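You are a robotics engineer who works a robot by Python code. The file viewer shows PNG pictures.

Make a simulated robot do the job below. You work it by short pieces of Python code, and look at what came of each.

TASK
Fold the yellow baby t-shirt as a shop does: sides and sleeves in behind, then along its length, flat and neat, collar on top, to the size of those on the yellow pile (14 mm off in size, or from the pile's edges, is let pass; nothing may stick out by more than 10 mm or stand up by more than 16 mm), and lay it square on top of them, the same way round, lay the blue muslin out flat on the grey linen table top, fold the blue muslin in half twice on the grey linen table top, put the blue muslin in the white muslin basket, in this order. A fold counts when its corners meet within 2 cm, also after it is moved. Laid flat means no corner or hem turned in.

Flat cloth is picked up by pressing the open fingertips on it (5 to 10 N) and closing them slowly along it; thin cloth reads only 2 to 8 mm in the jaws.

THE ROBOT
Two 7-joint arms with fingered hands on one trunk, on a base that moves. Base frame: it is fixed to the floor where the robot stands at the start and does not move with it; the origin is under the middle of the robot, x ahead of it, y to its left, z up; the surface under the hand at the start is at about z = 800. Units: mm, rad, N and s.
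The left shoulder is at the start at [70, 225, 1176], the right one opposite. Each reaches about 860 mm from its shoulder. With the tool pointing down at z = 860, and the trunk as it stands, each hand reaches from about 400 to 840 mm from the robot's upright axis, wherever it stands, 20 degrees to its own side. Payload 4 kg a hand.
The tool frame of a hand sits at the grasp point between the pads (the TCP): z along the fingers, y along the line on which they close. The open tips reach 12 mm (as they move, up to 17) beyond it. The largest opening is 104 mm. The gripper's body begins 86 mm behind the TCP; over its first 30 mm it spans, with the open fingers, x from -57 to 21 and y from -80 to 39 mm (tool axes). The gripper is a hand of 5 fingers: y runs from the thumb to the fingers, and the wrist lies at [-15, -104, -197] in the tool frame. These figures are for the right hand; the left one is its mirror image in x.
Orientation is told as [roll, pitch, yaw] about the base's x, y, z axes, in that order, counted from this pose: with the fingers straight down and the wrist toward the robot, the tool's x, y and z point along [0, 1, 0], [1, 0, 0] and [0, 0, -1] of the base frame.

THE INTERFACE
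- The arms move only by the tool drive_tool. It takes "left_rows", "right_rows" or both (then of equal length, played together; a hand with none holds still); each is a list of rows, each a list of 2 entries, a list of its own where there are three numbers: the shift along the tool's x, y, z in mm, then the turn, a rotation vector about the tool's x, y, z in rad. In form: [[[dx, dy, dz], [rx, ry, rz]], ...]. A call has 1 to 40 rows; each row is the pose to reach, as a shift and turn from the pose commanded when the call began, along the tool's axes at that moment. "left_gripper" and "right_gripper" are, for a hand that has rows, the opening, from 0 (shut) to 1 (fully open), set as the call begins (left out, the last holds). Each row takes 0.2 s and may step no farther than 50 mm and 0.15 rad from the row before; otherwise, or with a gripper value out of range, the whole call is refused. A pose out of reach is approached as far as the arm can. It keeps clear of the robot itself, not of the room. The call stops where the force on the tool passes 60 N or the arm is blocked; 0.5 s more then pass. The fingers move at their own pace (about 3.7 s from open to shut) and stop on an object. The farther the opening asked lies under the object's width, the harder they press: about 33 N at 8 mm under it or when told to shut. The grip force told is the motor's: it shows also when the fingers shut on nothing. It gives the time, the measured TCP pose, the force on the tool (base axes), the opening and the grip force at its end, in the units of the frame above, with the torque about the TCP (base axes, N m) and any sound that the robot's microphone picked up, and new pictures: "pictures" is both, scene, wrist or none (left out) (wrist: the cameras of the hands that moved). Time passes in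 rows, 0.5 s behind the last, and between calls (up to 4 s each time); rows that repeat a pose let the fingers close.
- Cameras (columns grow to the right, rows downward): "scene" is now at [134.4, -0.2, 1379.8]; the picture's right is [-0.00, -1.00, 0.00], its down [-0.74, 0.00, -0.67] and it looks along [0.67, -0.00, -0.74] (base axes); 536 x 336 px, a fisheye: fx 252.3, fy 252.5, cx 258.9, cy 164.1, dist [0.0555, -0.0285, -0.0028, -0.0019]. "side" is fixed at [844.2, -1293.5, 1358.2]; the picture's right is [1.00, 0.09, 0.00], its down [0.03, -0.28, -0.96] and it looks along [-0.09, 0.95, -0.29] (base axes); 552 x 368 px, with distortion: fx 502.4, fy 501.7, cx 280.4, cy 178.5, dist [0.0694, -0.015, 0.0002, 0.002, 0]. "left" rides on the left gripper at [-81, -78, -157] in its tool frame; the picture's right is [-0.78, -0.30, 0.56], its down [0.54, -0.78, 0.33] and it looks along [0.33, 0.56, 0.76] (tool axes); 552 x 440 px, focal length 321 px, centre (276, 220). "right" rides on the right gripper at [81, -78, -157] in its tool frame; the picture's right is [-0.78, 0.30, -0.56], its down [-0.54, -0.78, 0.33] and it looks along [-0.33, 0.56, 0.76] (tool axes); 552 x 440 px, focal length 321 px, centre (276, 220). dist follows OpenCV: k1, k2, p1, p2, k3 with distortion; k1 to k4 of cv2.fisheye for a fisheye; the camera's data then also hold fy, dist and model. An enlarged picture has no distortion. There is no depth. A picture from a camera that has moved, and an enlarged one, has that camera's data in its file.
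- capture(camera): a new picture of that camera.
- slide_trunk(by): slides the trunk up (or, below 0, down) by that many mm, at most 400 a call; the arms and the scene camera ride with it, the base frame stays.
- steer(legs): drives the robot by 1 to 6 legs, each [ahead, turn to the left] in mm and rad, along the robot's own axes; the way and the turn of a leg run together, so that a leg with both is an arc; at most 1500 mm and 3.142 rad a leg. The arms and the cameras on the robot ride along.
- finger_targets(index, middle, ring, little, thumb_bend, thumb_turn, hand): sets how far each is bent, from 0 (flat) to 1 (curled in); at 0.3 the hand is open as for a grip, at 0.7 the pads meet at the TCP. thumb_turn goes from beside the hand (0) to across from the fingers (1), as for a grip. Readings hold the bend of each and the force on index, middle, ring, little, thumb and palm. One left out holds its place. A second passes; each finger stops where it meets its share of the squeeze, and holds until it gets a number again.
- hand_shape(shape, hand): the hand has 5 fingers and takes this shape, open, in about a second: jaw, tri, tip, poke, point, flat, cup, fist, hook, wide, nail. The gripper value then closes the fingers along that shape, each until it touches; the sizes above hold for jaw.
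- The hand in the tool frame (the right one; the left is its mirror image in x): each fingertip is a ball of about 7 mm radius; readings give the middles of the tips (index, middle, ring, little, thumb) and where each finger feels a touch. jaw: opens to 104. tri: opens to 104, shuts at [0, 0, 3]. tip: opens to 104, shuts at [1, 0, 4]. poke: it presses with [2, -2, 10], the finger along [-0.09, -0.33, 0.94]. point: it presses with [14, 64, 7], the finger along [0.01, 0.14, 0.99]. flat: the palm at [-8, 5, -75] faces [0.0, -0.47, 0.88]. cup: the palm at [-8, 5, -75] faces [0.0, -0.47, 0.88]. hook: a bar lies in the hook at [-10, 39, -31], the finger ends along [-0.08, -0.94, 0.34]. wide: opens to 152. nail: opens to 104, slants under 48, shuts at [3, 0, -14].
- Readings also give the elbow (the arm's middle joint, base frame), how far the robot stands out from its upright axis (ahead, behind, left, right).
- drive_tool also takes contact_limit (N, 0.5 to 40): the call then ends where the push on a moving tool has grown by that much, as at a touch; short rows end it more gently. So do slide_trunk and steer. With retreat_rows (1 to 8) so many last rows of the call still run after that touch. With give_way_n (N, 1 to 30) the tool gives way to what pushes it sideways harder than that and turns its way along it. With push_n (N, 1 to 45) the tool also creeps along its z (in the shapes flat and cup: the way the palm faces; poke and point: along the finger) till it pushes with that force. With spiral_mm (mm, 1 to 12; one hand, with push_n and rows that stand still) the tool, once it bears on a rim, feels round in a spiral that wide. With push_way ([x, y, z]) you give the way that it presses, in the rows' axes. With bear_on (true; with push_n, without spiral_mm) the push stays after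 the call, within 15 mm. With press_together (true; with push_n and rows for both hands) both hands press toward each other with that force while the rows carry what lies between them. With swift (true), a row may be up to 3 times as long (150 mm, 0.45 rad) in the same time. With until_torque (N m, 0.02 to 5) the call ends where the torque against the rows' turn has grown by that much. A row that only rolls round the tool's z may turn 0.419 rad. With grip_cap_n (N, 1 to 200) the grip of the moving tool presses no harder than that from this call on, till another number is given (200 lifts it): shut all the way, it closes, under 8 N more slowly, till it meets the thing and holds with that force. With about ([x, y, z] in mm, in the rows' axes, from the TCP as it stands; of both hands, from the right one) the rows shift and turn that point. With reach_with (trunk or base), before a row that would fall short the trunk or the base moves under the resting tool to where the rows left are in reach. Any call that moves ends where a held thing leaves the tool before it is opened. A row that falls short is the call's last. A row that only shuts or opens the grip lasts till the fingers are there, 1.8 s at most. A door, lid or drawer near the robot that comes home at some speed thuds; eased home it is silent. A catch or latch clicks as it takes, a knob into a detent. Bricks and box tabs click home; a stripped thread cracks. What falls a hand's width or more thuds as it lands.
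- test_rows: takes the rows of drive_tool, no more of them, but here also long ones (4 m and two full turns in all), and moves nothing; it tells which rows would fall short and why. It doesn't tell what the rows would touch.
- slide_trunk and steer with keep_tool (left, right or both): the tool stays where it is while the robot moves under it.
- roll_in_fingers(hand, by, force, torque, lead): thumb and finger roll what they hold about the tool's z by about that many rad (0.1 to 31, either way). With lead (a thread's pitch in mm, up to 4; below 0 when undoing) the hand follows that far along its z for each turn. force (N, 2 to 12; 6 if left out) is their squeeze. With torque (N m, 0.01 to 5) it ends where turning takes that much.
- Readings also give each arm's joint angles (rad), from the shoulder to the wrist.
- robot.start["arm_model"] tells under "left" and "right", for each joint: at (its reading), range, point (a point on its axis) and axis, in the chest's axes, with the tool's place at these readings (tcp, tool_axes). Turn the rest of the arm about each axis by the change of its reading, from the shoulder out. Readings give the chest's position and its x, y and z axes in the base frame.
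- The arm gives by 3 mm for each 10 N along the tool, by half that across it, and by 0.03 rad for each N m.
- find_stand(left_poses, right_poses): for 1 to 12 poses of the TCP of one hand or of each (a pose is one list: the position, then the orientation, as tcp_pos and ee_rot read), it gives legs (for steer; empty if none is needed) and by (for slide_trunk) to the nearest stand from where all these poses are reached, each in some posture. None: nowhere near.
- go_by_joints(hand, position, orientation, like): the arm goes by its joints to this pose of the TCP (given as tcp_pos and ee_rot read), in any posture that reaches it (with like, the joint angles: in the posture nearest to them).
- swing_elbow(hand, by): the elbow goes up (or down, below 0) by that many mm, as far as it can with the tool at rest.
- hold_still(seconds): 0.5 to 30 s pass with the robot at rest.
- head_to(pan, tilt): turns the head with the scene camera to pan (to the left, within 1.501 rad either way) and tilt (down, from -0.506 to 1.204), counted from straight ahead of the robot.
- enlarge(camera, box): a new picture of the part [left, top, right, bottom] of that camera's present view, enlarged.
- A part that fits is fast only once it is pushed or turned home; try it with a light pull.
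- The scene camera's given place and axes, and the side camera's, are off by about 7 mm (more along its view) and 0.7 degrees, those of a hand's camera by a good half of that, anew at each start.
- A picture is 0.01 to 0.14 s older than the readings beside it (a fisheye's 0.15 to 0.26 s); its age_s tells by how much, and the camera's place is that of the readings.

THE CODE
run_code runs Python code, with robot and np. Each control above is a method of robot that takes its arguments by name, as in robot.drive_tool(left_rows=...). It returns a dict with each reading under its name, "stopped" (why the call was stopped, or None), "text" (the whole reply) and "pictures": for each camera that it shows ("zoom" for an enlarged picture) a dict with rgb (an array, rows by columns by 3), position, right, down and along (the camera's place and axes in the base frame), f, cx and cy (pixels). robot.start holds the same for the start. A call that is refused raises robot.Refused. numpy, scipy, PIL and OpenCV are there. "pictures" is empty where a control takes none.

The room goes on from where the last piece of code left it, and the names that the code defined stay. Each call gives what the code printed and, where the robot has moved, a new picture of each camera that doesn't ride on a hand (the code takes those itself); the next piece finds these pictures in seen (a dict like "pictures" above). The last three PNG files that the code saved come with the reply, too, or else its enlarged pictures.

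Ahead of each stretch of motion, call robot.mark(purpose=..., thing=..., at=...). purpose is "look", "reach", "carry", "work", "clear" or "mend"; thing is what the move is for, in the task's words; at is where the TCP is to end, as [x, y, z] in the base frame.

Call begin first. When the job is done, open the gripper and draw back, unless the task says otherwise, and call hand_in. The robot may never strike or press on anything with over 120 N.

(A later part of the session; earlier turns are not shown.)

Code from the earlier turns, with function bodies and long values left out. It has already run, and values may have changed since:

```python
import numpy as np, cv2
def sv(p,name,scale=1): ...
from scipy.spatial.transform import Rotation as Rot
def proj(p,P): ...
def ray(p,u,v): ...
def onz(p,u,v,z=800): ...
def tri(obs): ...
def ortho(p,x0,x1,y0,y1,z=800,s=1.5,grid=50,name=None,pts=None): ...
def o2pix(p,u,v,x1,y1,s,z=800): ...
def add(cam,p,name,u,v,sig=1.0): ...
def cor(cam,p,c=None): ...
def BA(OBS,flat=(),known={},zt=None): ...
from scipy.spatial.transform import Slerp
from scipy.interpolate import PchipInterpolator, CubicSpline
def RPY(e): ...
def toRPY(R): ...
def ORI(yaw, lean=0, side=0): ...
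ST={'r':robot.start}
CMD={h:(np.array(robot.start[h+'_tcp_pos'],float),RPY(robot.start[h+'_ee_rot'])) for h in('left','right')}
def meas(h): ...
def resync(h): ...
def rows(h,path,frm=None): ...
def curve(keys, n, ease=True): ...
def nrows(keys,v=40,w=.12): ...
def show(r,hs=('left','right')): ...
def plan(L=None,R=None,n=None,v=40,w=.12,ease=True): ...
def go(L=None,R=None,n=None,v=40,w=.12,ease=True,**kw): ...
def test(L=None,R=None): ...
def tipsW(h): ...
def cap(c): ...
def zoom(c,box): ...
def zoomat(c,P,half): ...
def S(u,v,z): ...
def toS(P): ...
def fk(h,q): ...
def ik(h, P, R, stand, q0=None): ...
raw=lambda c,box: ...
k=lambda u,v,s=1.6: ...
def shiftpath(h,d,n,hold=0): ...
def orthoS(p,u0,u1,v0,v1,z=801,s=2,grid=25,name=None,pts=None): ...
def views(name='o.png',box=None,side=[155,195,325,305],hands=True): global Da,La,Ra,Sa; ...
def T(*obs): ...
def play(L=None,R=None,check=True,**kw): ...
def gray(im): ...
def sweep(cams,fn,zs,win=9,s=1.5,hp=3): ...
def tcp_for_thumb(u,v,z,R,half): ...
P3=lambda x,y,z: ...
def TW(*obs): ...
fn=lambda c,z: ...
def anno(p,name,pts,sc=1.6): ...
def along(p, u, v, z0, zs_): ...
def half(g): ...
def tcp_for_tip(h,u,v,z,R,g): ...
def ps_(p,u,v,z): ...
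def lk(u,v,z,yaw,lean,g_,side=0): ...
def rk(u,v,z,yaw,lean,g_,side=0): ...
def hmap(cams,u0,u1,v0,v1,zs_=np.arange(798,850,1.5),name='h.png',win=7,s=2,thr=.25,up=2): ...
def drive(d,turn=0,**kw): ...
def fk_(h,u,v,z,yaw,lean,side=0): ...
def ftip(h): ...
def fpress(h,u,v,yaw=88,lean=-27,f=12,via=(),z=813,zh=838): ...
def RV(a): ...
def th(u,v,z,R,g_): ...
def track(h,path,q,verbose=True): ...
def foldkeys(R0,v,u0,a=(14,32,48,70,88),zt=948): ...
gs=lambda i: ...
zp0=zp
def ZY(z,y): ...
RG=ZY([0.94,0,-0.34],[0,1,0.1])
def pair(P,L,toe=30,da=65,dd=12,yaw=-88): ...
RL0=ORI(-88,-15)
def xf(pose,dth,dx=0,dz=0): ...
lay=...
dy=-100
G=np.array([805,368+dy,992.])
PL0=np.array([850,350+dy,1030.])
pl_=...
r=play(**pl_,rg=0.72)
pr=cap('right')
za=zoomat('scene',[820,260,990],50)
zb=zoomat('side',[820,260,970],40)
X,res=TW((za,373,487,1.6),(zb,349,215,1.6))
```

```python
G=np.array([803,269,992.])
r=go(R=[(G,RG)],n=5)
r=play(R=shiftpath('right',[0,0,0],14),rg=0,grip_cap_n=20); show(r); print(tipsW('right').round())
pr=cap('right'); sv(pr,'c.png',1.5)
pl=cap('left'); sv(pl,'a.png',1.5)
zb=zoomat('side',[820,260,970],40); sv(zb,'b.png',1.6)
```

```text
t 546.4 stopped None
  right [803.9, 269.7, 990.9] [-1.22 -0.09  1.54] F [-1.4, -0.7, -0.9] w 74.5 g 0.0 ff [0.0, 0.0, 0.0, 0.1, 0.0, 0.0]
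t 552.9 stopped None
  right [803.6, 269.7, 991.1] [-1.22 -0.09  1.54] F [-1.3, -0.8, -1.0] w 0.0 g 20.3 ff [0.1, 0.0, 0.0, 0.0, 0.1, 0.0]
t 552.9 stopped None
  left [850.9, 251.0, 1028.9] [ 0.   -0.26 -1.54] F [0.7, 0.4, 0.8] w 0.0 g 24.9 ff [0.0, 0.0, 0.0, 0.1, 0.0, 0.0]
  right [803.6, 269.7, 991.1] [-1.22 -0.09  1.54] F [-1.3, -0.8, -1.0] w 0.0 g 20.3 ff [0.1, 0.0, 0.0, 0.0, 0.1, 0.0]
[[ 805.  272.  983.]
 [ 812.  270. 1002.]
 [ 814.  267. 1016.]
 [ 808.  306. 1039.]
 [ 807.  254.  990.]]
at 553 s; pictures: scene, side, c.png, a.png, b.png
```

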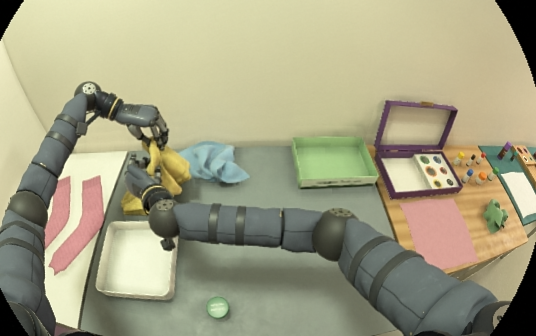

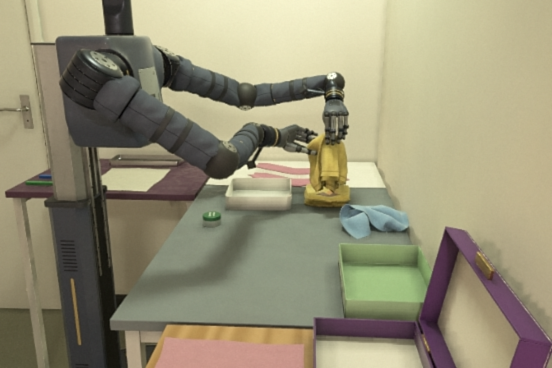

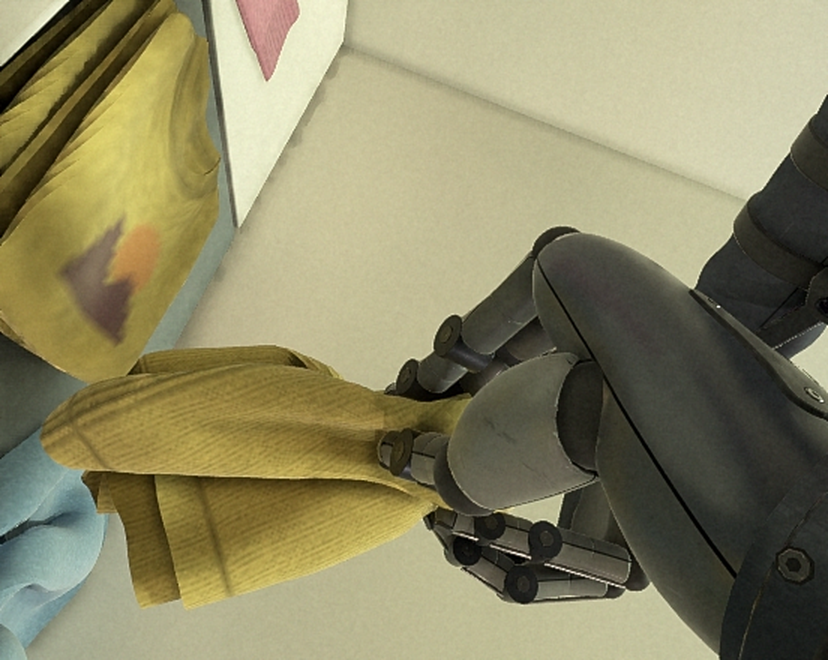

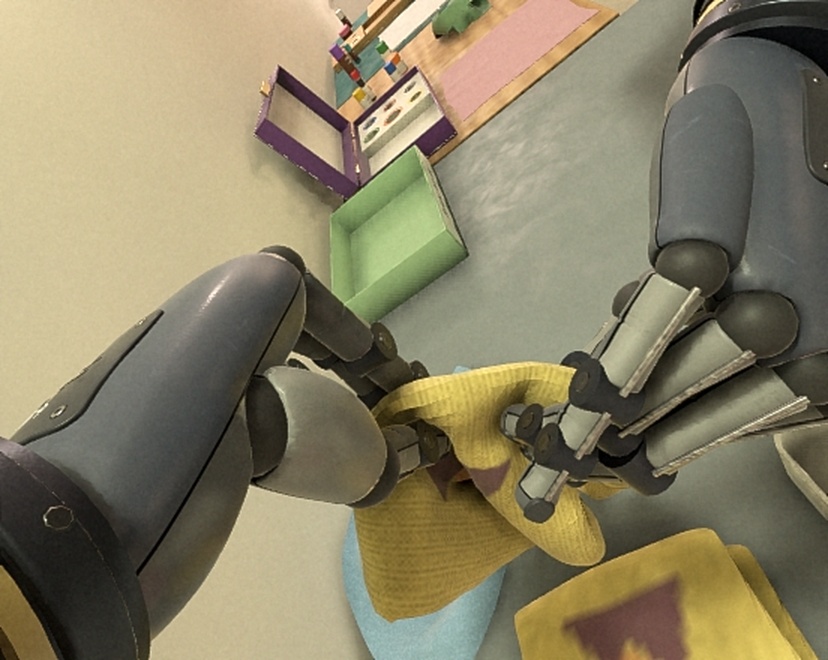

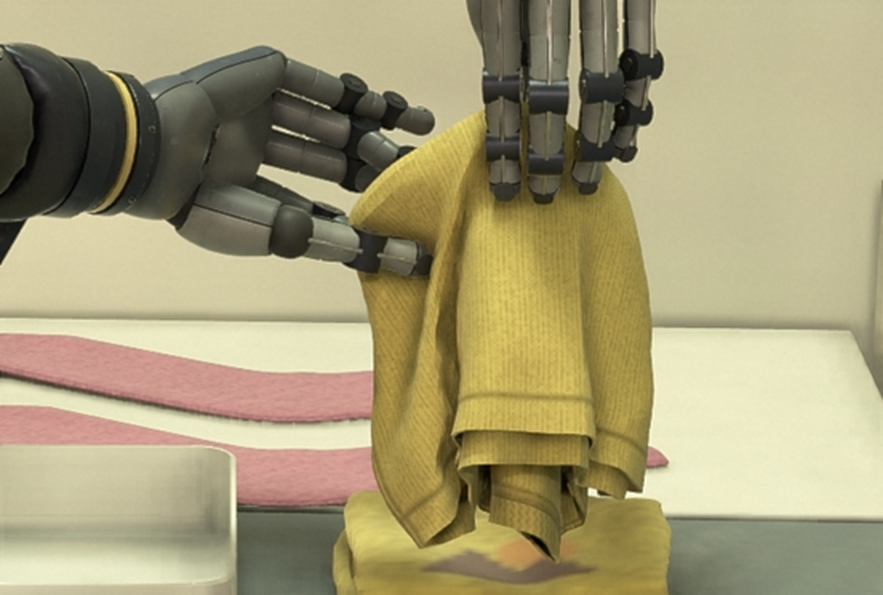

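```python
robot.mark(purpose='carry',thing='yellow baby t-shirt: spread between both hands, to the yellow pile',at=[850,300,864])
DA,DD=67,9
p1=pair((865,250,1032),-5,30,DA,DD,yaw=-91)
p2=[xf(q_,13) for q_ in pair((850,390,1030),32,30,DA,DD)]
mid=(np.array([800,262,1012.]),ZY([0.77,-0.05,-0.64],[0,1,0]))
KL=[((PL0+p1[0][0])/2,ORI(-89.5,-10)),p1[0],p2[0]]; KR=[mid,p1[1],p2[1]]
def sync(KL,KR,n,ease=True):
    # both hands on one time base
    KL=[CMD['left']]+list(KL); KR=[CMD['right']]+list(KR)
    def seg(K): 
        P=np.array([k_[0] for k_ in K]); Rs=Rot.from_matrix(np.array([k_[1] for k_ in K]))
        return P,Rs,np.array([max(np.linalg.norm(P[i+1]-P[i]),300*(Rs[i].inv()*Rs[i+1]).magnitude(),1e-3) for i in range(len(P)-1)])
    A,B=seg(KL),seg(KR); d=np.maximum(A[2],B[2]); t=np.concatenate([[0],np.cumsum(d)]); t/=t[-1]
    s=np.arange(1,n+1)/n
    if ease: s=0.45*s+0.55*(0.5-0.5*np.cos(np.pi*s))
    s=np.clip(s,0,1); out=[]
    for P,Rs,_ in (A,B):
        f=PchipInterpolator(t,P); sl=Slerp(t,Rs); out.append([(f(x),sl(x).as_matrix()) for x in s])
    return dict(L=out[0],R=out[1])
pl_=sync(KL,KR,18); test(**pl_)
print([round(float(np.linalg.norm(a[0]-b[0]))) for a,b in zip(pl_['L'],pl_['R'])])
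```

```text
every row is in reach
left fingertips at the last pose, as now bent (base frame): [[917.0, 247.0, 1023.0], [932.0, 245.0, 1023.0], [951.0, 243.0, 1029.0], [963.0, 231.0, 1039.0], [924.0, 258.0, 1032.0]]
right fingertips at the last pose, as now bent (base frame): [[853.0, 262.0, 1032.0], [870.0, 254.0, 1040.0], [878.0, 245.0, 1048.0], [889.0, 267.0, 1085.0], [857.0, 244.0, 1026.0]]
[63, 63, 62, 62, 62, 62, 62, 64, 67, 70, 71, 72, 72, 71, 70, 69, 68, 68]
at 553 s; pictures: scene, side
```

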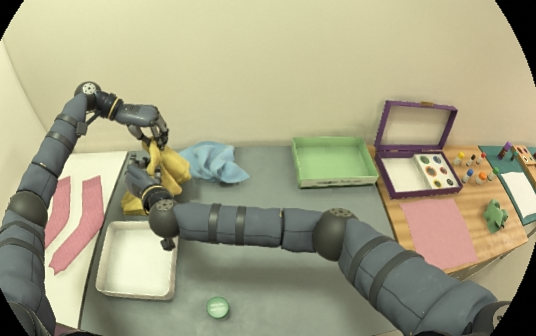

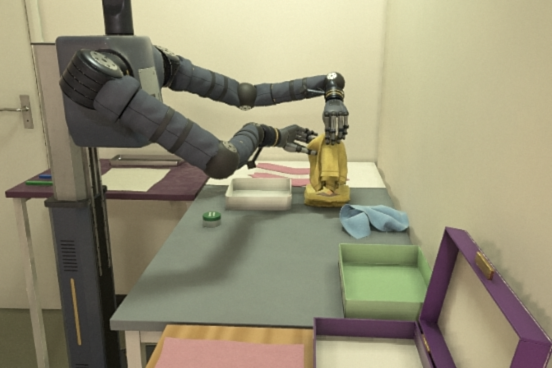

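```python
def relof(L,R): return (L[1].T@(R[0]-L[0]),L[1].T@R[1])
def follow(Lp,rel0,rel1,m):
    out=[]; sl=Slerp([0,1],Rot.from_matrix([rel0[1],rel1[1]])); n0,n1=np.linalg.norm(rel0[0]),np.linalg.norm(rel1[0])
    for i,(p,R) in enumerate(Lp):
        s=min(1,(i+1)/m); s=0.5*s+0.5*(0.5-0.5*np.cos(np.pi*s))
        d=rel0[0]*(1-s)+rel1[0]*s; d*=(n0*(1-s)+n1*s)/np.linalg.norm(d)
        out.append((p+R@d,R@sl(s).as_matrix()))
    return out
Lp=curve([CMD['left'],p1[0],p2[0]],18)
REL=relof(*p1)
Rp=follow(Lp,relof(CMD['left'],CMD['right']),REL,10)
r=play(Lp,Rp); show(r)
c=CMD['left'][0]+[-20,0,-50]
pr=cap('right'); sv(pr,'c.png',1.5)
za=zoomat('scene',c,50); sv(za,'a.png',1.6)
zb=zoomat('side',c,40); sv(zb,'b.png',1.6)
```

```text
t 557.0 stopped None
  left [922.6, 247.6, 1029.7] [-0.    0.56 -1.77] F [1.8, -0.3, 0.0] w 0.0 g 25.0 ff [0.0, 0.1, 0.1, 0.0, 0.1, 0.0]
  right [856.3, 255.7, 1036.6] [-0.52 -0.56  1.38] F [-0.7, 0.2, -0.4] w 0.0 g 19.6 ff [0.0, 0.0, 0.0, 0.0, 0.0, 0.0]
t 557.0 stopped None
  left [922.6, 247.6, 1029.7] [-0.    0.56 -1.77] F [1.8, -0.3, 0.0] w 0.0 g 25.0 ff [0.0, 0.1, 0.1, 0.0, 0.1, 0.0]
  right [856.3, 255.7, 1036.6] [-0.52 -0.56  1.38] F [-0.7, 0.2, -0.4] w 0.0 g 19.6 ff [0.0, 0.0, 0.0, 0.0, 0.0, 0.0]
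at 558 s; pictures: scene, side, c.png, a.png, b.png
```

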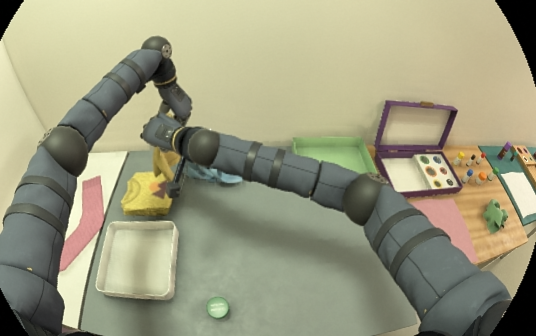

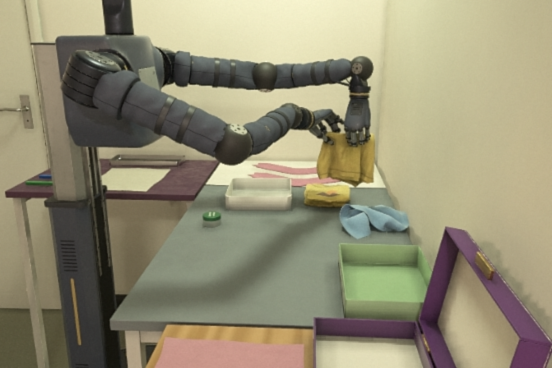

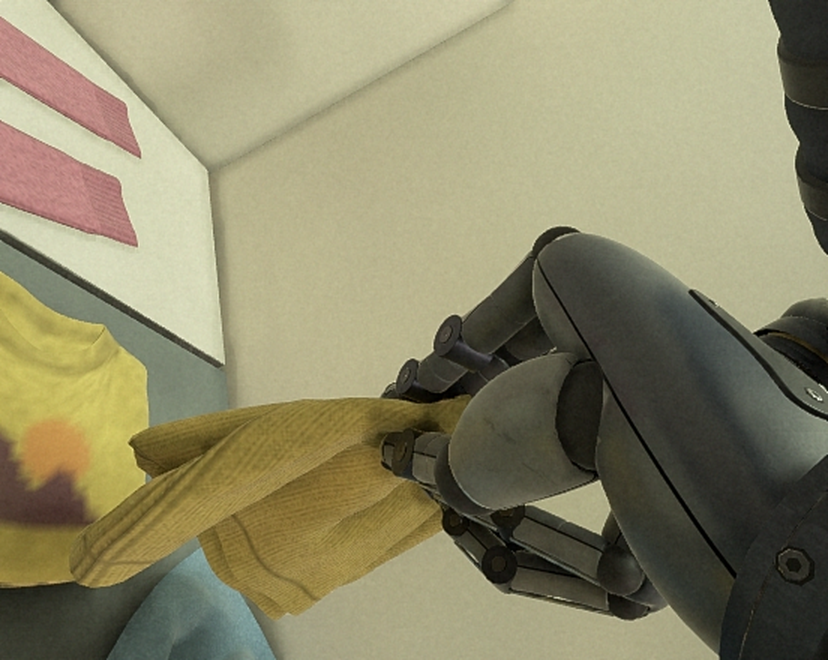

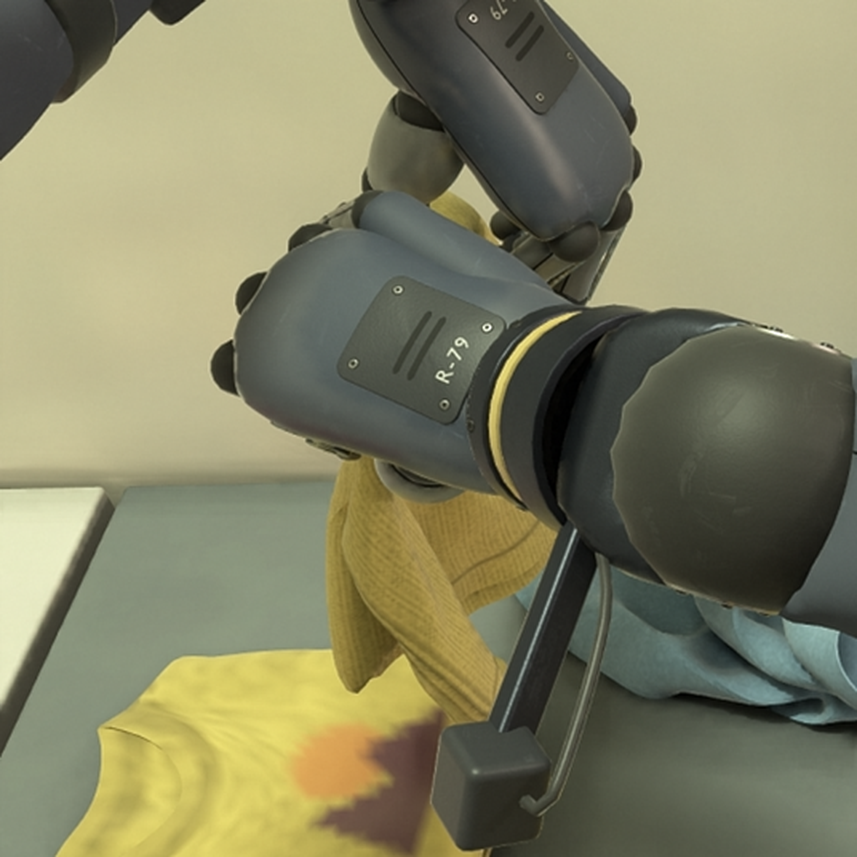

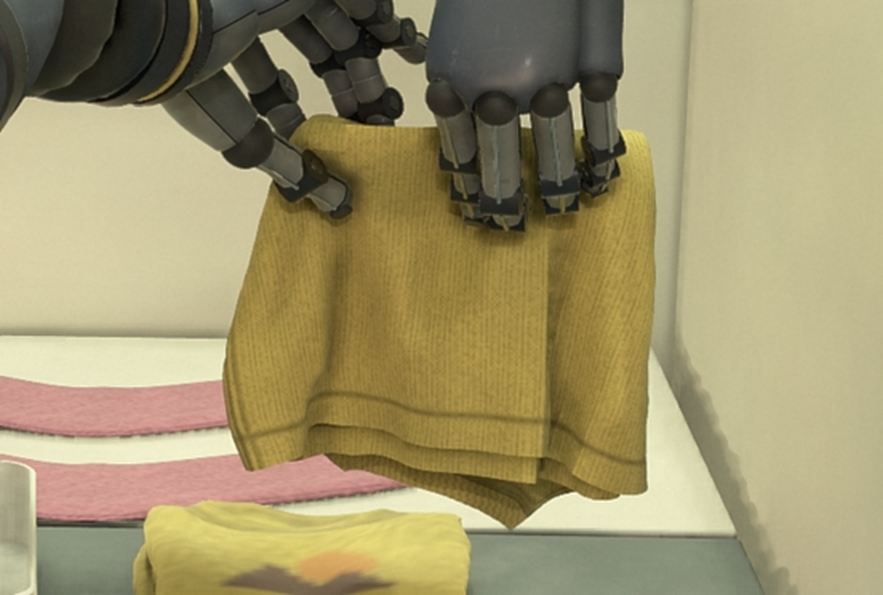

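```python
r=drive(0,np.radians(13)); show(r)
c=CMD['left'][0]+[-20,0,-70]
pr=cap('right'); sv(pr,'c.png',1.5)
pl=cap('left'); sv(pl,'a.png',1.5)
zb=zoomat('side',c,45); sv(zb,'b.png',1.6)
print(r['chest position'])
```

```text
base [262.9, 0.6, 0.23] None
t 559.2 stopped None
  left [851.4, 389.1, 1029.1] [-0.    0.56 -1.54] F [2.2, -0.6, 0.1] w 0.0 g 25.3 ff [0.0, 0.0, 0.1, 0.1, 0.0, 0.0]
  right [784.4, 382.6, 1037.0] [-0.52 -0.56  1.61] F [-0.4, -1.8, -1.0] w 0.0 g 20.2 ff [0.0, 0.0, 0.0, 0.1, 0.1, 0.1]
[261.2, -0.1, 1256.0]
at 561 s; pictures: scene, side, c.png, a.png, b.png
```

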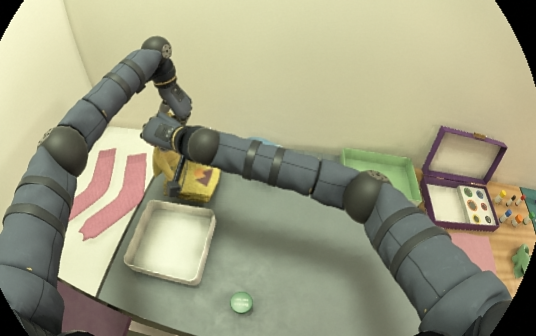

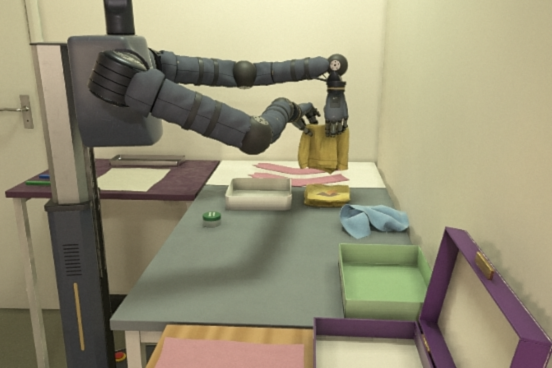

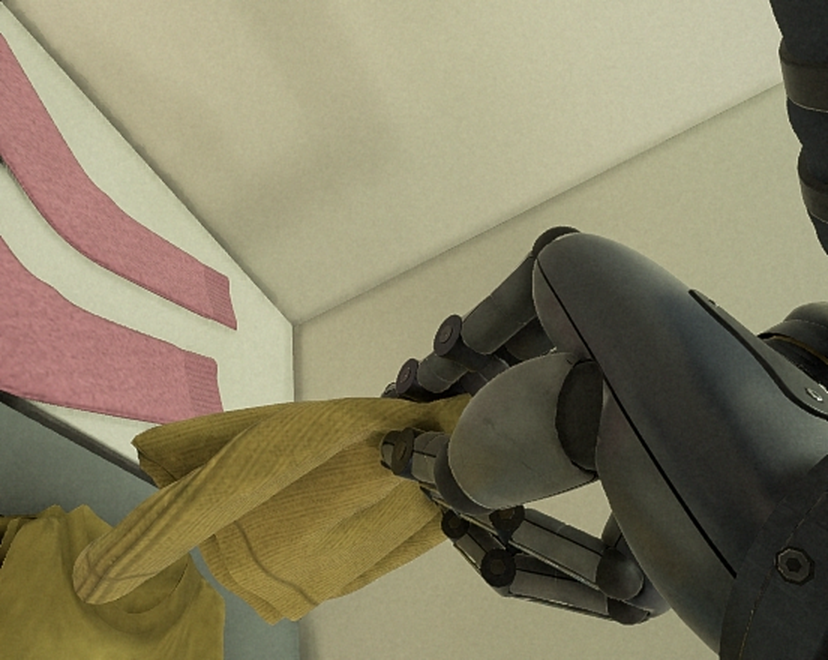

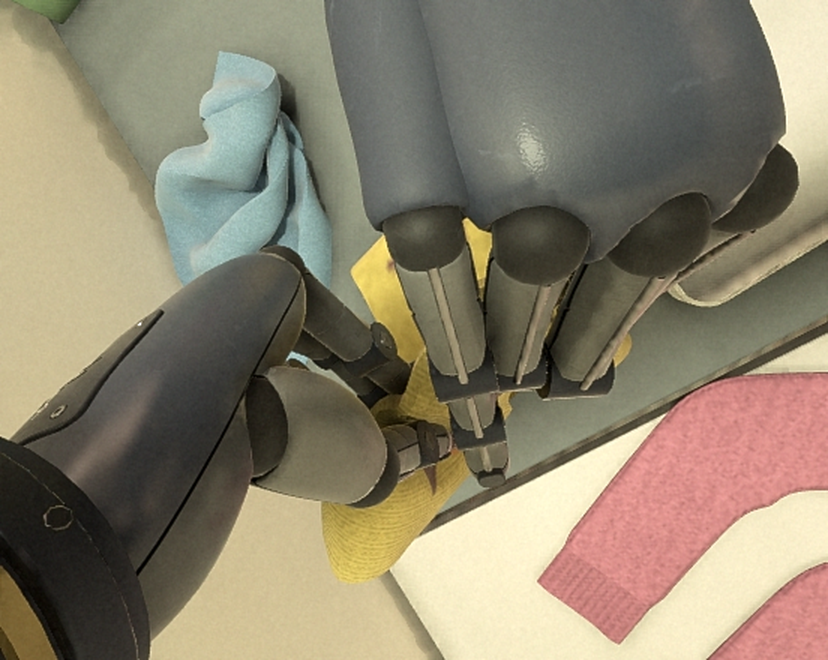

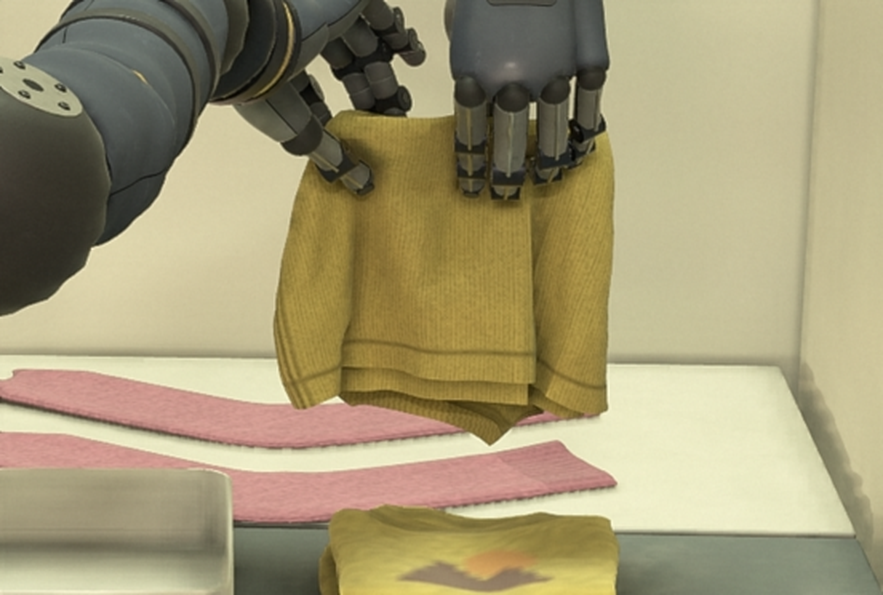

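```python
print('hem -x corner',TW((pr,85,597,1.5),(zb,298,408,1.6)))
print('hem spine +x',TW((pr,277,620,1.5),(zb,530,398,1.6)))
print('hem line -x',TW((pr,215,528,1.5),(zb,343,345,1.6)))
def rayx(p,u,v,s,x): 
    d_=onz(p,*k(u,v,s),0)-p['position']; return p['position']+d_*(x-p['position'][0])/d_[0]
def rayy(p,u,v,s,y): 
    d_=onz(p,*k(u,v,s),0)-p['position']; return p['position']+d_*(y-p['position'][1])/d_[1]
for x in (760,775,790,805): X=rayx(pr,133,443,1.5,x); print(X.round(),(proj(zb,X)*1.6).round())
for y in (380,410,440): print('collar tip',rayy(zb,490,443,1.6,y).round(), 'far hem',rayy(zb,605,412,1.6,y).round(),'far corner',rayy(zb,610,135,1.6,y).round())
print('far corner',TW((pl,350,580,1.5),(zb,608,135,1.6)))
zs=zoomat('scene',[850,400,930],50); sv(zs,'a.png',1.6)
```

```text
hem -x corner (array([760.3, 347.7, 909.7]), array([2.1, 2.1]))
hem spine +x (array([876.7, 369.3, 910.3]), array([0.9, 0.9]))
hem line -x (array([782.7, 369.7, 940.1]), array([4.1, 4.1]))
[760. 413. 913.] [307. 367.]
[775. 432. 892.] [336. 395.]
[790. 452. 872.] [365. 423.]
[805. 471. 851.] [393. 451.]
collar tip [857. 380. 883.] far hem [916. 380. 902.] far corner [ 913.  380. 1047.]
collar tip [858. 410. 875.] far hem [918. 410. 894.] far corner [ 914.  410. 1041.]
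collar tip [858. 440. 866.] far hem [919. 440. 885.] far corner [ 915.  440. 1036.]
far corner (array([ 914.2,  436.7, 1036.5]), array([0., 0.]))
at 561 s; pictures: a.png
```

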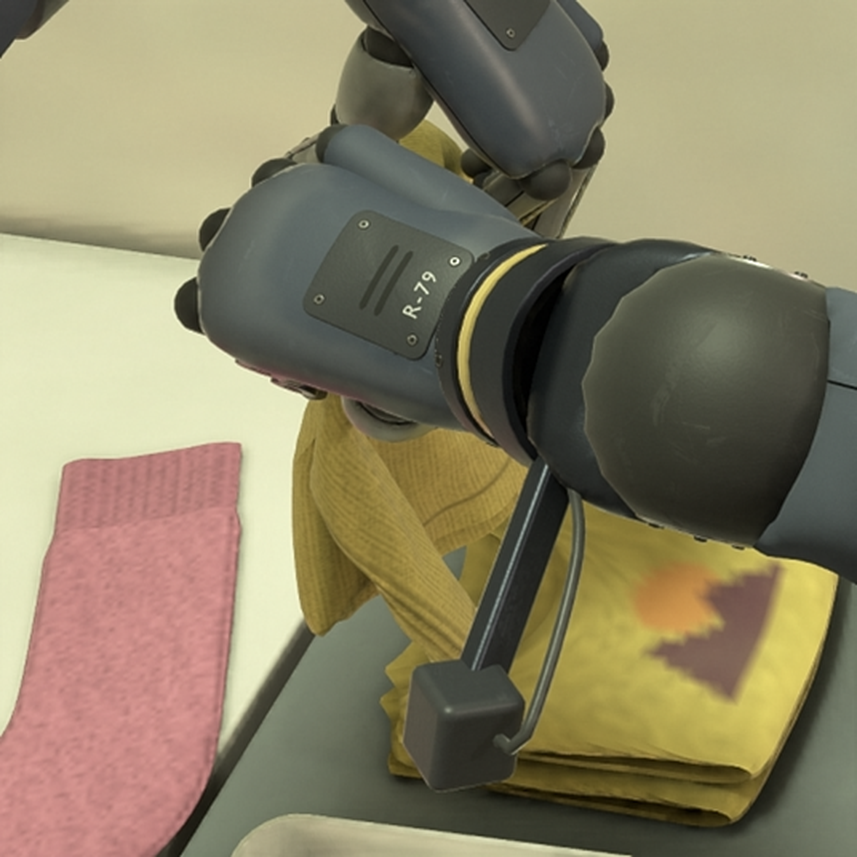

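```python
ortho(zp0,740,960,230,480,z=835,s=3,grid=25,name='a.png')
ortho(zs,740,960,230,480,z=835,s=3,grid=25,name='b.png')
LAY=[((848,445,1005),40),((847,484,958),44),((847,455,935),46),((848,395,902),49),((849,345,880),51),((850,303,866),52)]
KL=[(np.array(P,float),ORI(-88,L)) for P,L in LAY]
Lp=curve([CMD['left']]+KL,24); Rp=follow(Lp,REL,REL,1)
test(Lp,Rp)
for (p,R),(q,Q) in list(zip(Lp,Rp))[::2]+[(Lp[-1],Rp[-1])]:
    print(p.round(),'cam',(q+Q@[81,-78,-157]).round(),'wrist',(q+Q@[-15,-104,-197]).round(),'thumbbase',(q+Q@[0,-60,-70]).round(),'Lknuckle',(p+R@[10,38,-45]).round())
```

```text
right hand would fall short: row 9, 10, 11 (row 9: the arm would meet the robot's body; short by 7.0 mm and 0.0 rad; another posture of the arm reaches the last pose; with reach_with the robot looks for a place from which the rows are in reach)
left fingertips at the last pose, as now bent (base frame): [[843.0, 304.0, 859.0], [859.0, 305.0, 860.0], [877.0, 306.0, 866.0], [893.0, 294.0, 872.0], [848.0, 313.0, 873.0]]
right fingertips at the last pose, as now bent (base frame): [[778.0, 301.0, 869.0], [796.0, 294.0, 875.0], [807.0, 285.0, 879.0], [813.0, 295.0, 923.0], [786.0, 287.0, 858.0]]
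[ 851.  396. 1027.] cam [ 640.  267. 1074.] wrist [ 705.  203. 1129.] thumbbase [ 752.  305. 1054.] Lknuckle [ 863.  340. 1045.]
[ 850.  414. 1022.] cam [ 638.  283. 1062.] wrist [ 704.  216. 1115.] thumbbase [ 751.  322. 1044.] Lknuckle [ 862.  358. 1036.]
[ 848.  436. 1011.] cam [ 637.  302. 1045.] wrist [ 703.  233. 1093.] thumbbase [ 750.  342. 1028.] Lknuckle [ 860.  378. 1023.]
[848. 459. 994.] cam [ 637.  324. 1021.] wrist [ 702.  252. 1066.] thumbbase [ 749.  365. 1007.] Lknuckle [ 860.  401. 1003.]
[847. 482. 967.] cam [636. 346. 989.] wrist [ 702.  273. 1032.] thumbbase [748. 387. 976.] Lknuckle [859. 424. 973.]
[847. 468. 943.] cam [636. 332. 961.] wrist [ 702.  257. 1001.] thumbbase [748. 373. 949.] Lknuckle [859. 410. 948.]
[847. 436. 923.] cam [636. 299. 938.] wrist [702. 223. 975.] thumbbase [748. 341. 927.] Lknuckle [859. 378. 926.]
[848. 405. 907.] cam [637. 268. 918.] wrist [703. 191. 953.] thumbbase [749. 310. 908.] Lknuckle [860. 347. 908.]
[848. 376. 893.] cam [637. 238. 901.] wrist [703. 161. 935.] thumbbase [750. 281. 892.] Lknuckle [860. 318. 893.]
[849. 350. 882.] cam [638. 212. 887.] wrist [704. 134. 919.] thumbbase [750. 254. 879.] Lknuckle [861. 291. 881.]
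[849. 327. 874.] cam [638. 189. 878.] wrist [704. 111. 909.] thumbbase [751. 232. 870.] Lknuckle [861. 269. 872.]
[850. 310. 868.] cam [639. 172. 871.] wrist [705.  93. 902.] thumbbase [751. 214. 864.] Lknuckle [862. 251. 866.]
[850. 303. 866.] cam [639. 165. 869.] wrist [705.  86. 899.] thumbbase [751. 208. 862.] Lknuckle [862. 245. 864.]
at 561 s; pictures: scene, side, a.png, b.png
```

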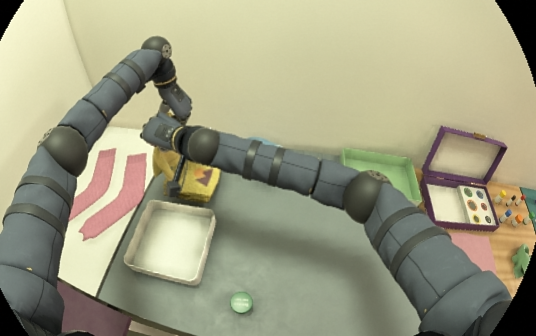

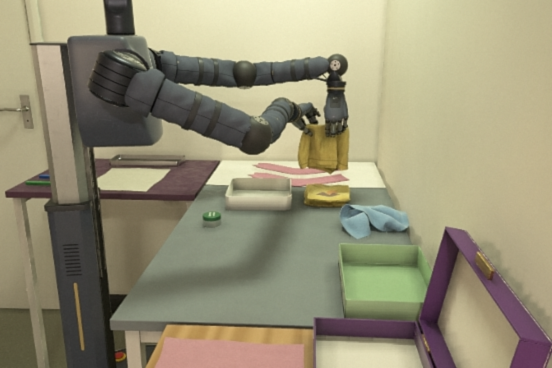

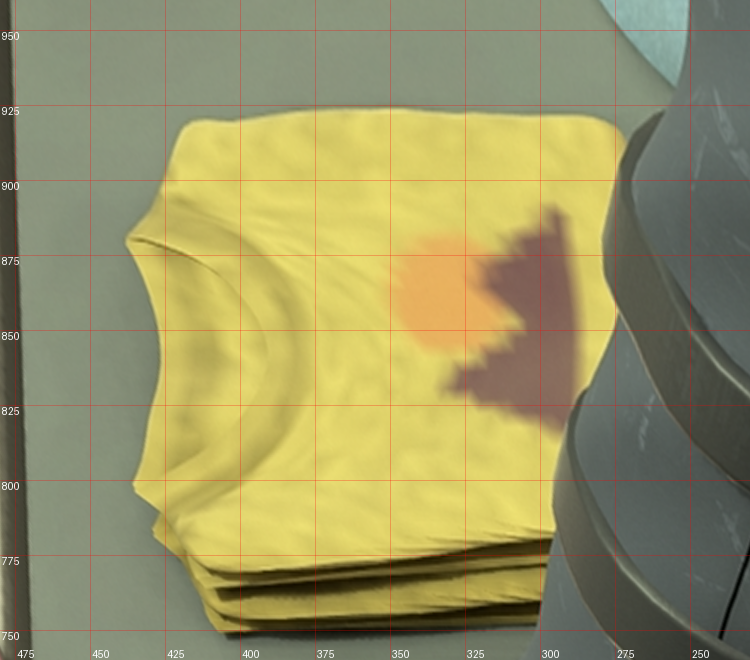

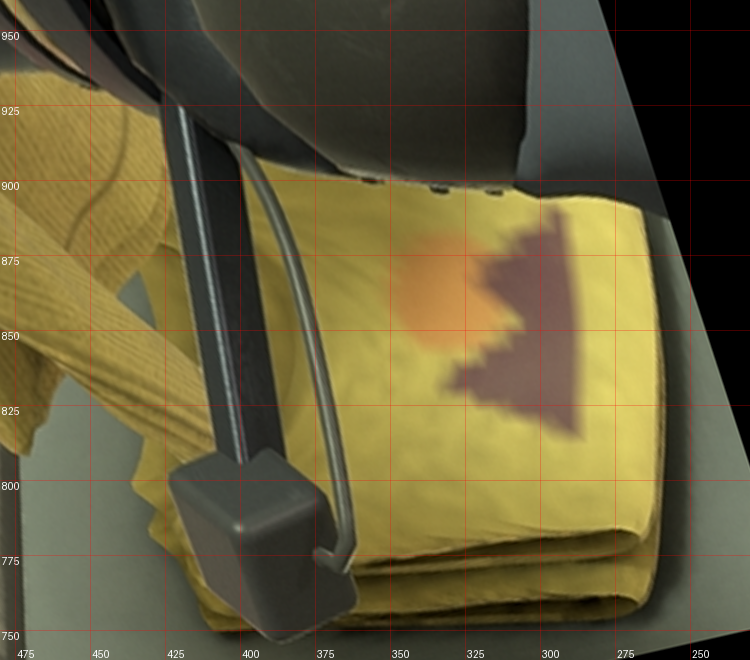

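```python
LAY=[((847,442,1005),40),((845,474,958),45),((845,450,935),46),((846,395,904),47),((848,340,882),47)]
KL=[(np.array(P,float),ORI(-87.5,L)) for P,L in LAY]
Lp=curve([CMD['left']]+KL,22); Rp=follow(Lp,REL,REL,1)
r=play(Lp,Rp); show(r)
c=np.array([848,370,860.])
pr=cap('right'); sv(pr,'c.png',1.5)
zs=zoomat('scene',c,50); sv(zs,'a.png',1.6)
zb=zoomat('side',c,40); sv(zb,'b.png',1.6)
```

```text
t 567.1 stopped None
  left [847.5, 340.3, 882.4] [ 0.    0.82 -1.52] F [2.9, -0.7, 0.8] w 0.0 g 24.8 ff [0.0, 0.1, 0.0, 0.0, 0.0, 0.1]
  right [781.1, 330.4, 887.8] [-0.53 -0.82  1.61] F [0.0, -1.5, -1.0] w 0.0 g 20.0 ff [0.0, 0.0, 0.0, 0.0, 0.1, 0.1]
t 567.1 stopped None
  left [847.5, 340.3, 882.4] [ 0.    0.82 -1.52] F [2.9, -0.7, 0.8] w 0.0 g 24.8 ff [0.0, 0.1, 0.0, 0.0, 0.0, 0.1]
  right [781.1, 330.4, 887.8] [-0.53 -0.82  1.61] F [0.0, -1.5, -1.0] w 0.0 g 20.0 ff [0.0, 0.0, 0.0, 0.0, 0.1, 0.1]
at 568 s; pictures: scene, side, c.png, a.png, b.png
```

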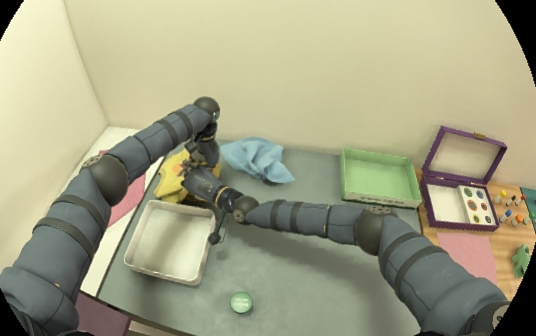

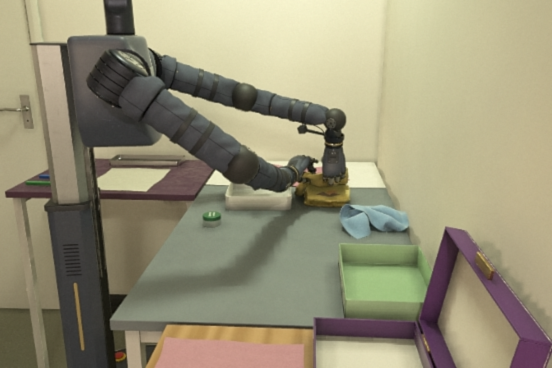

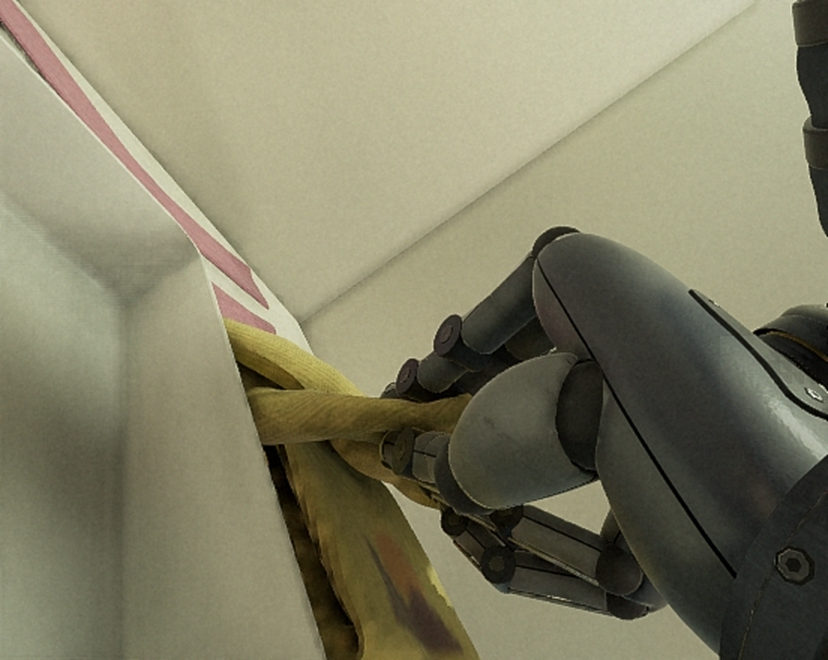

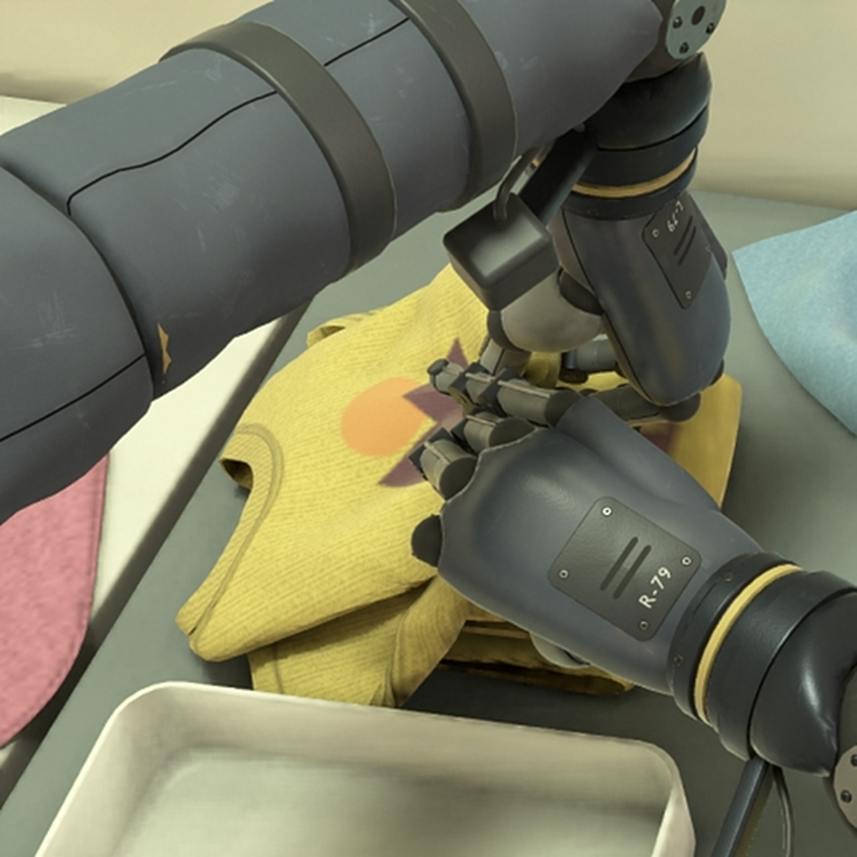

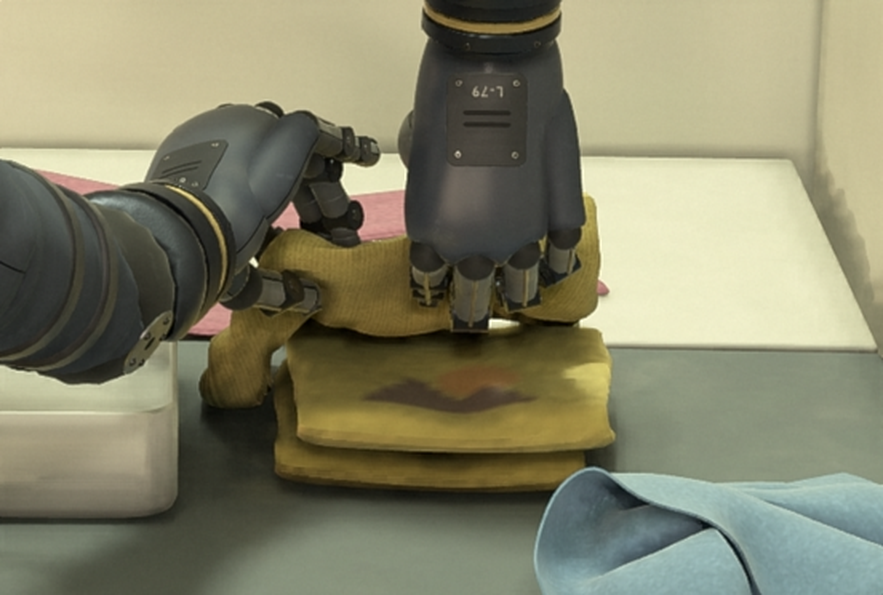

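```python
ortho(zs,700,960,230,500,z=845,s=3,grid=25,name='a.png')
pl=cap('left'); sv(pl,'b.png',1.5)
for nm,uv in [('near collar tip',(178,622)),('near shoulder',(215,660)),('far collar tip',(222,460)),('far shoulder',(310,340)),('hem corner',(390,705))]:
    print(nm,[onz(zs,*k(*uv,1.6),z).round() for z in (815,830,845,860)])
print('hem corner side',[rayy(zb,215,400,1.6,y).round() for y in (340,380,420)])
```

```text
near collar tip [array([760., 461., 815.]), array([752., 451., 830.]), array([743., 441., 845.]), array([734., 431., 860.])]
near shoulder [array([747., 437., 815.]), array([738., 428., 830.]), array([730., 418., 845.]), array([722., 409., 860.])]
far collar tip [array([842., 485., 815.]), array([831., 474., 830.]), array([821., 464., 845.]), array([810., 453., 860.])]
far shoulder [array([916., 481., 815.]), array([904., 470., 830.]), array([891., 460., 845.]), array([879., 449., 860.])]
hem corner [array([743., 361., 815.]), array([734., 353., 830.]), array([726., 345., 845.]), array([718., 338., 860.])]
hem corner side [array([744., 340., 817.]), array([742., 380., 804.]), array([739., 420., 791.])]
at 568 s; pictures: a.png, b.png
```

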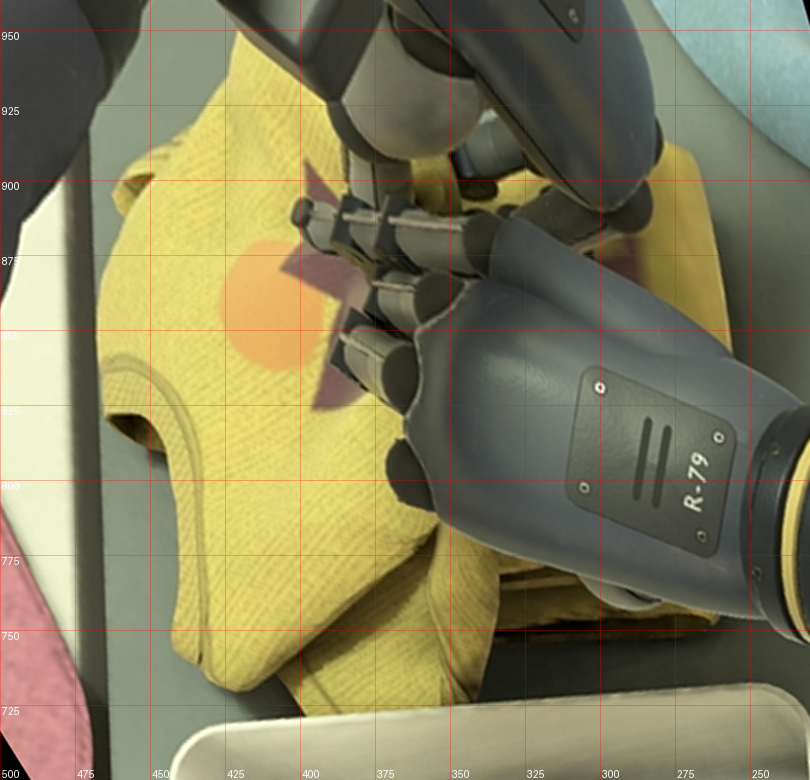

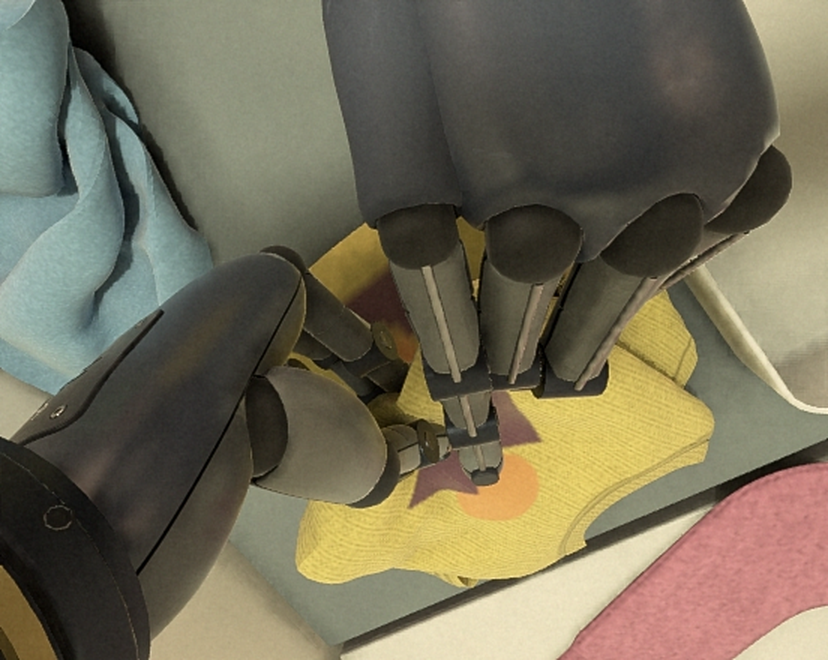

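```python
robot.mark(purpose='mend',thing='yellow baby t-shirt: rest it on the pile to move the left hand to the far corner',at=[868,298,874])
Lp=curve([CMD['left'],(np.array([868,298,874.]),ORI(-87.5,51))],6); Rp=follow(Lp,REL,REL,1)
r=play(Lp,Rp); show(r)
c=np.array([860,350,860.])
pl=cap('left'); sv(pl,'c.png',1.5)
zs=zoomat('scene',c,50); sv(zs,'a.png',1.6)
zb=zoomat('side',c,40); sv(zb,'b.png',1.6)
```

```text
t 569.7 stopped None
  left [867.1, 298.4, 874.0] [ 0.01  0.89 -1.52] F [2.7, -0.6, 1.6] w 0.0 g 25.0 ff [0.1, 0.0, 0.0, 0.0, 0.1, 0.0]
  right [800.7, 288.2, 879.6] [-0.52 -0.89  1.61] F [-0.6, -0.5, -2.4] w 0.0 g 20.1 ff [0.0, 0.0, 0.1, 0.0, 0.1, 0.0]
t 569.7 stopped None
  left [867.1, 298.4, 874.0] [ 0.01  0.89 -1.52] F [2.7, -0.6, 1.6] w 0.0 g 25.0 ff [0.1, 0.0, 0.0, 0.0, 0.1, 0.0]
  right [800.7, 288.2, 879.6] [-0.52 -0.89  1.61] F [-0.6, -0.5, -2.4] w 0.0 g 20.1 ff [0.0, 0.0, 0.1, 0.0, 0.1, 0.0]
at 570 s; pictures: scene, side, c.png, a.png, b.png
```

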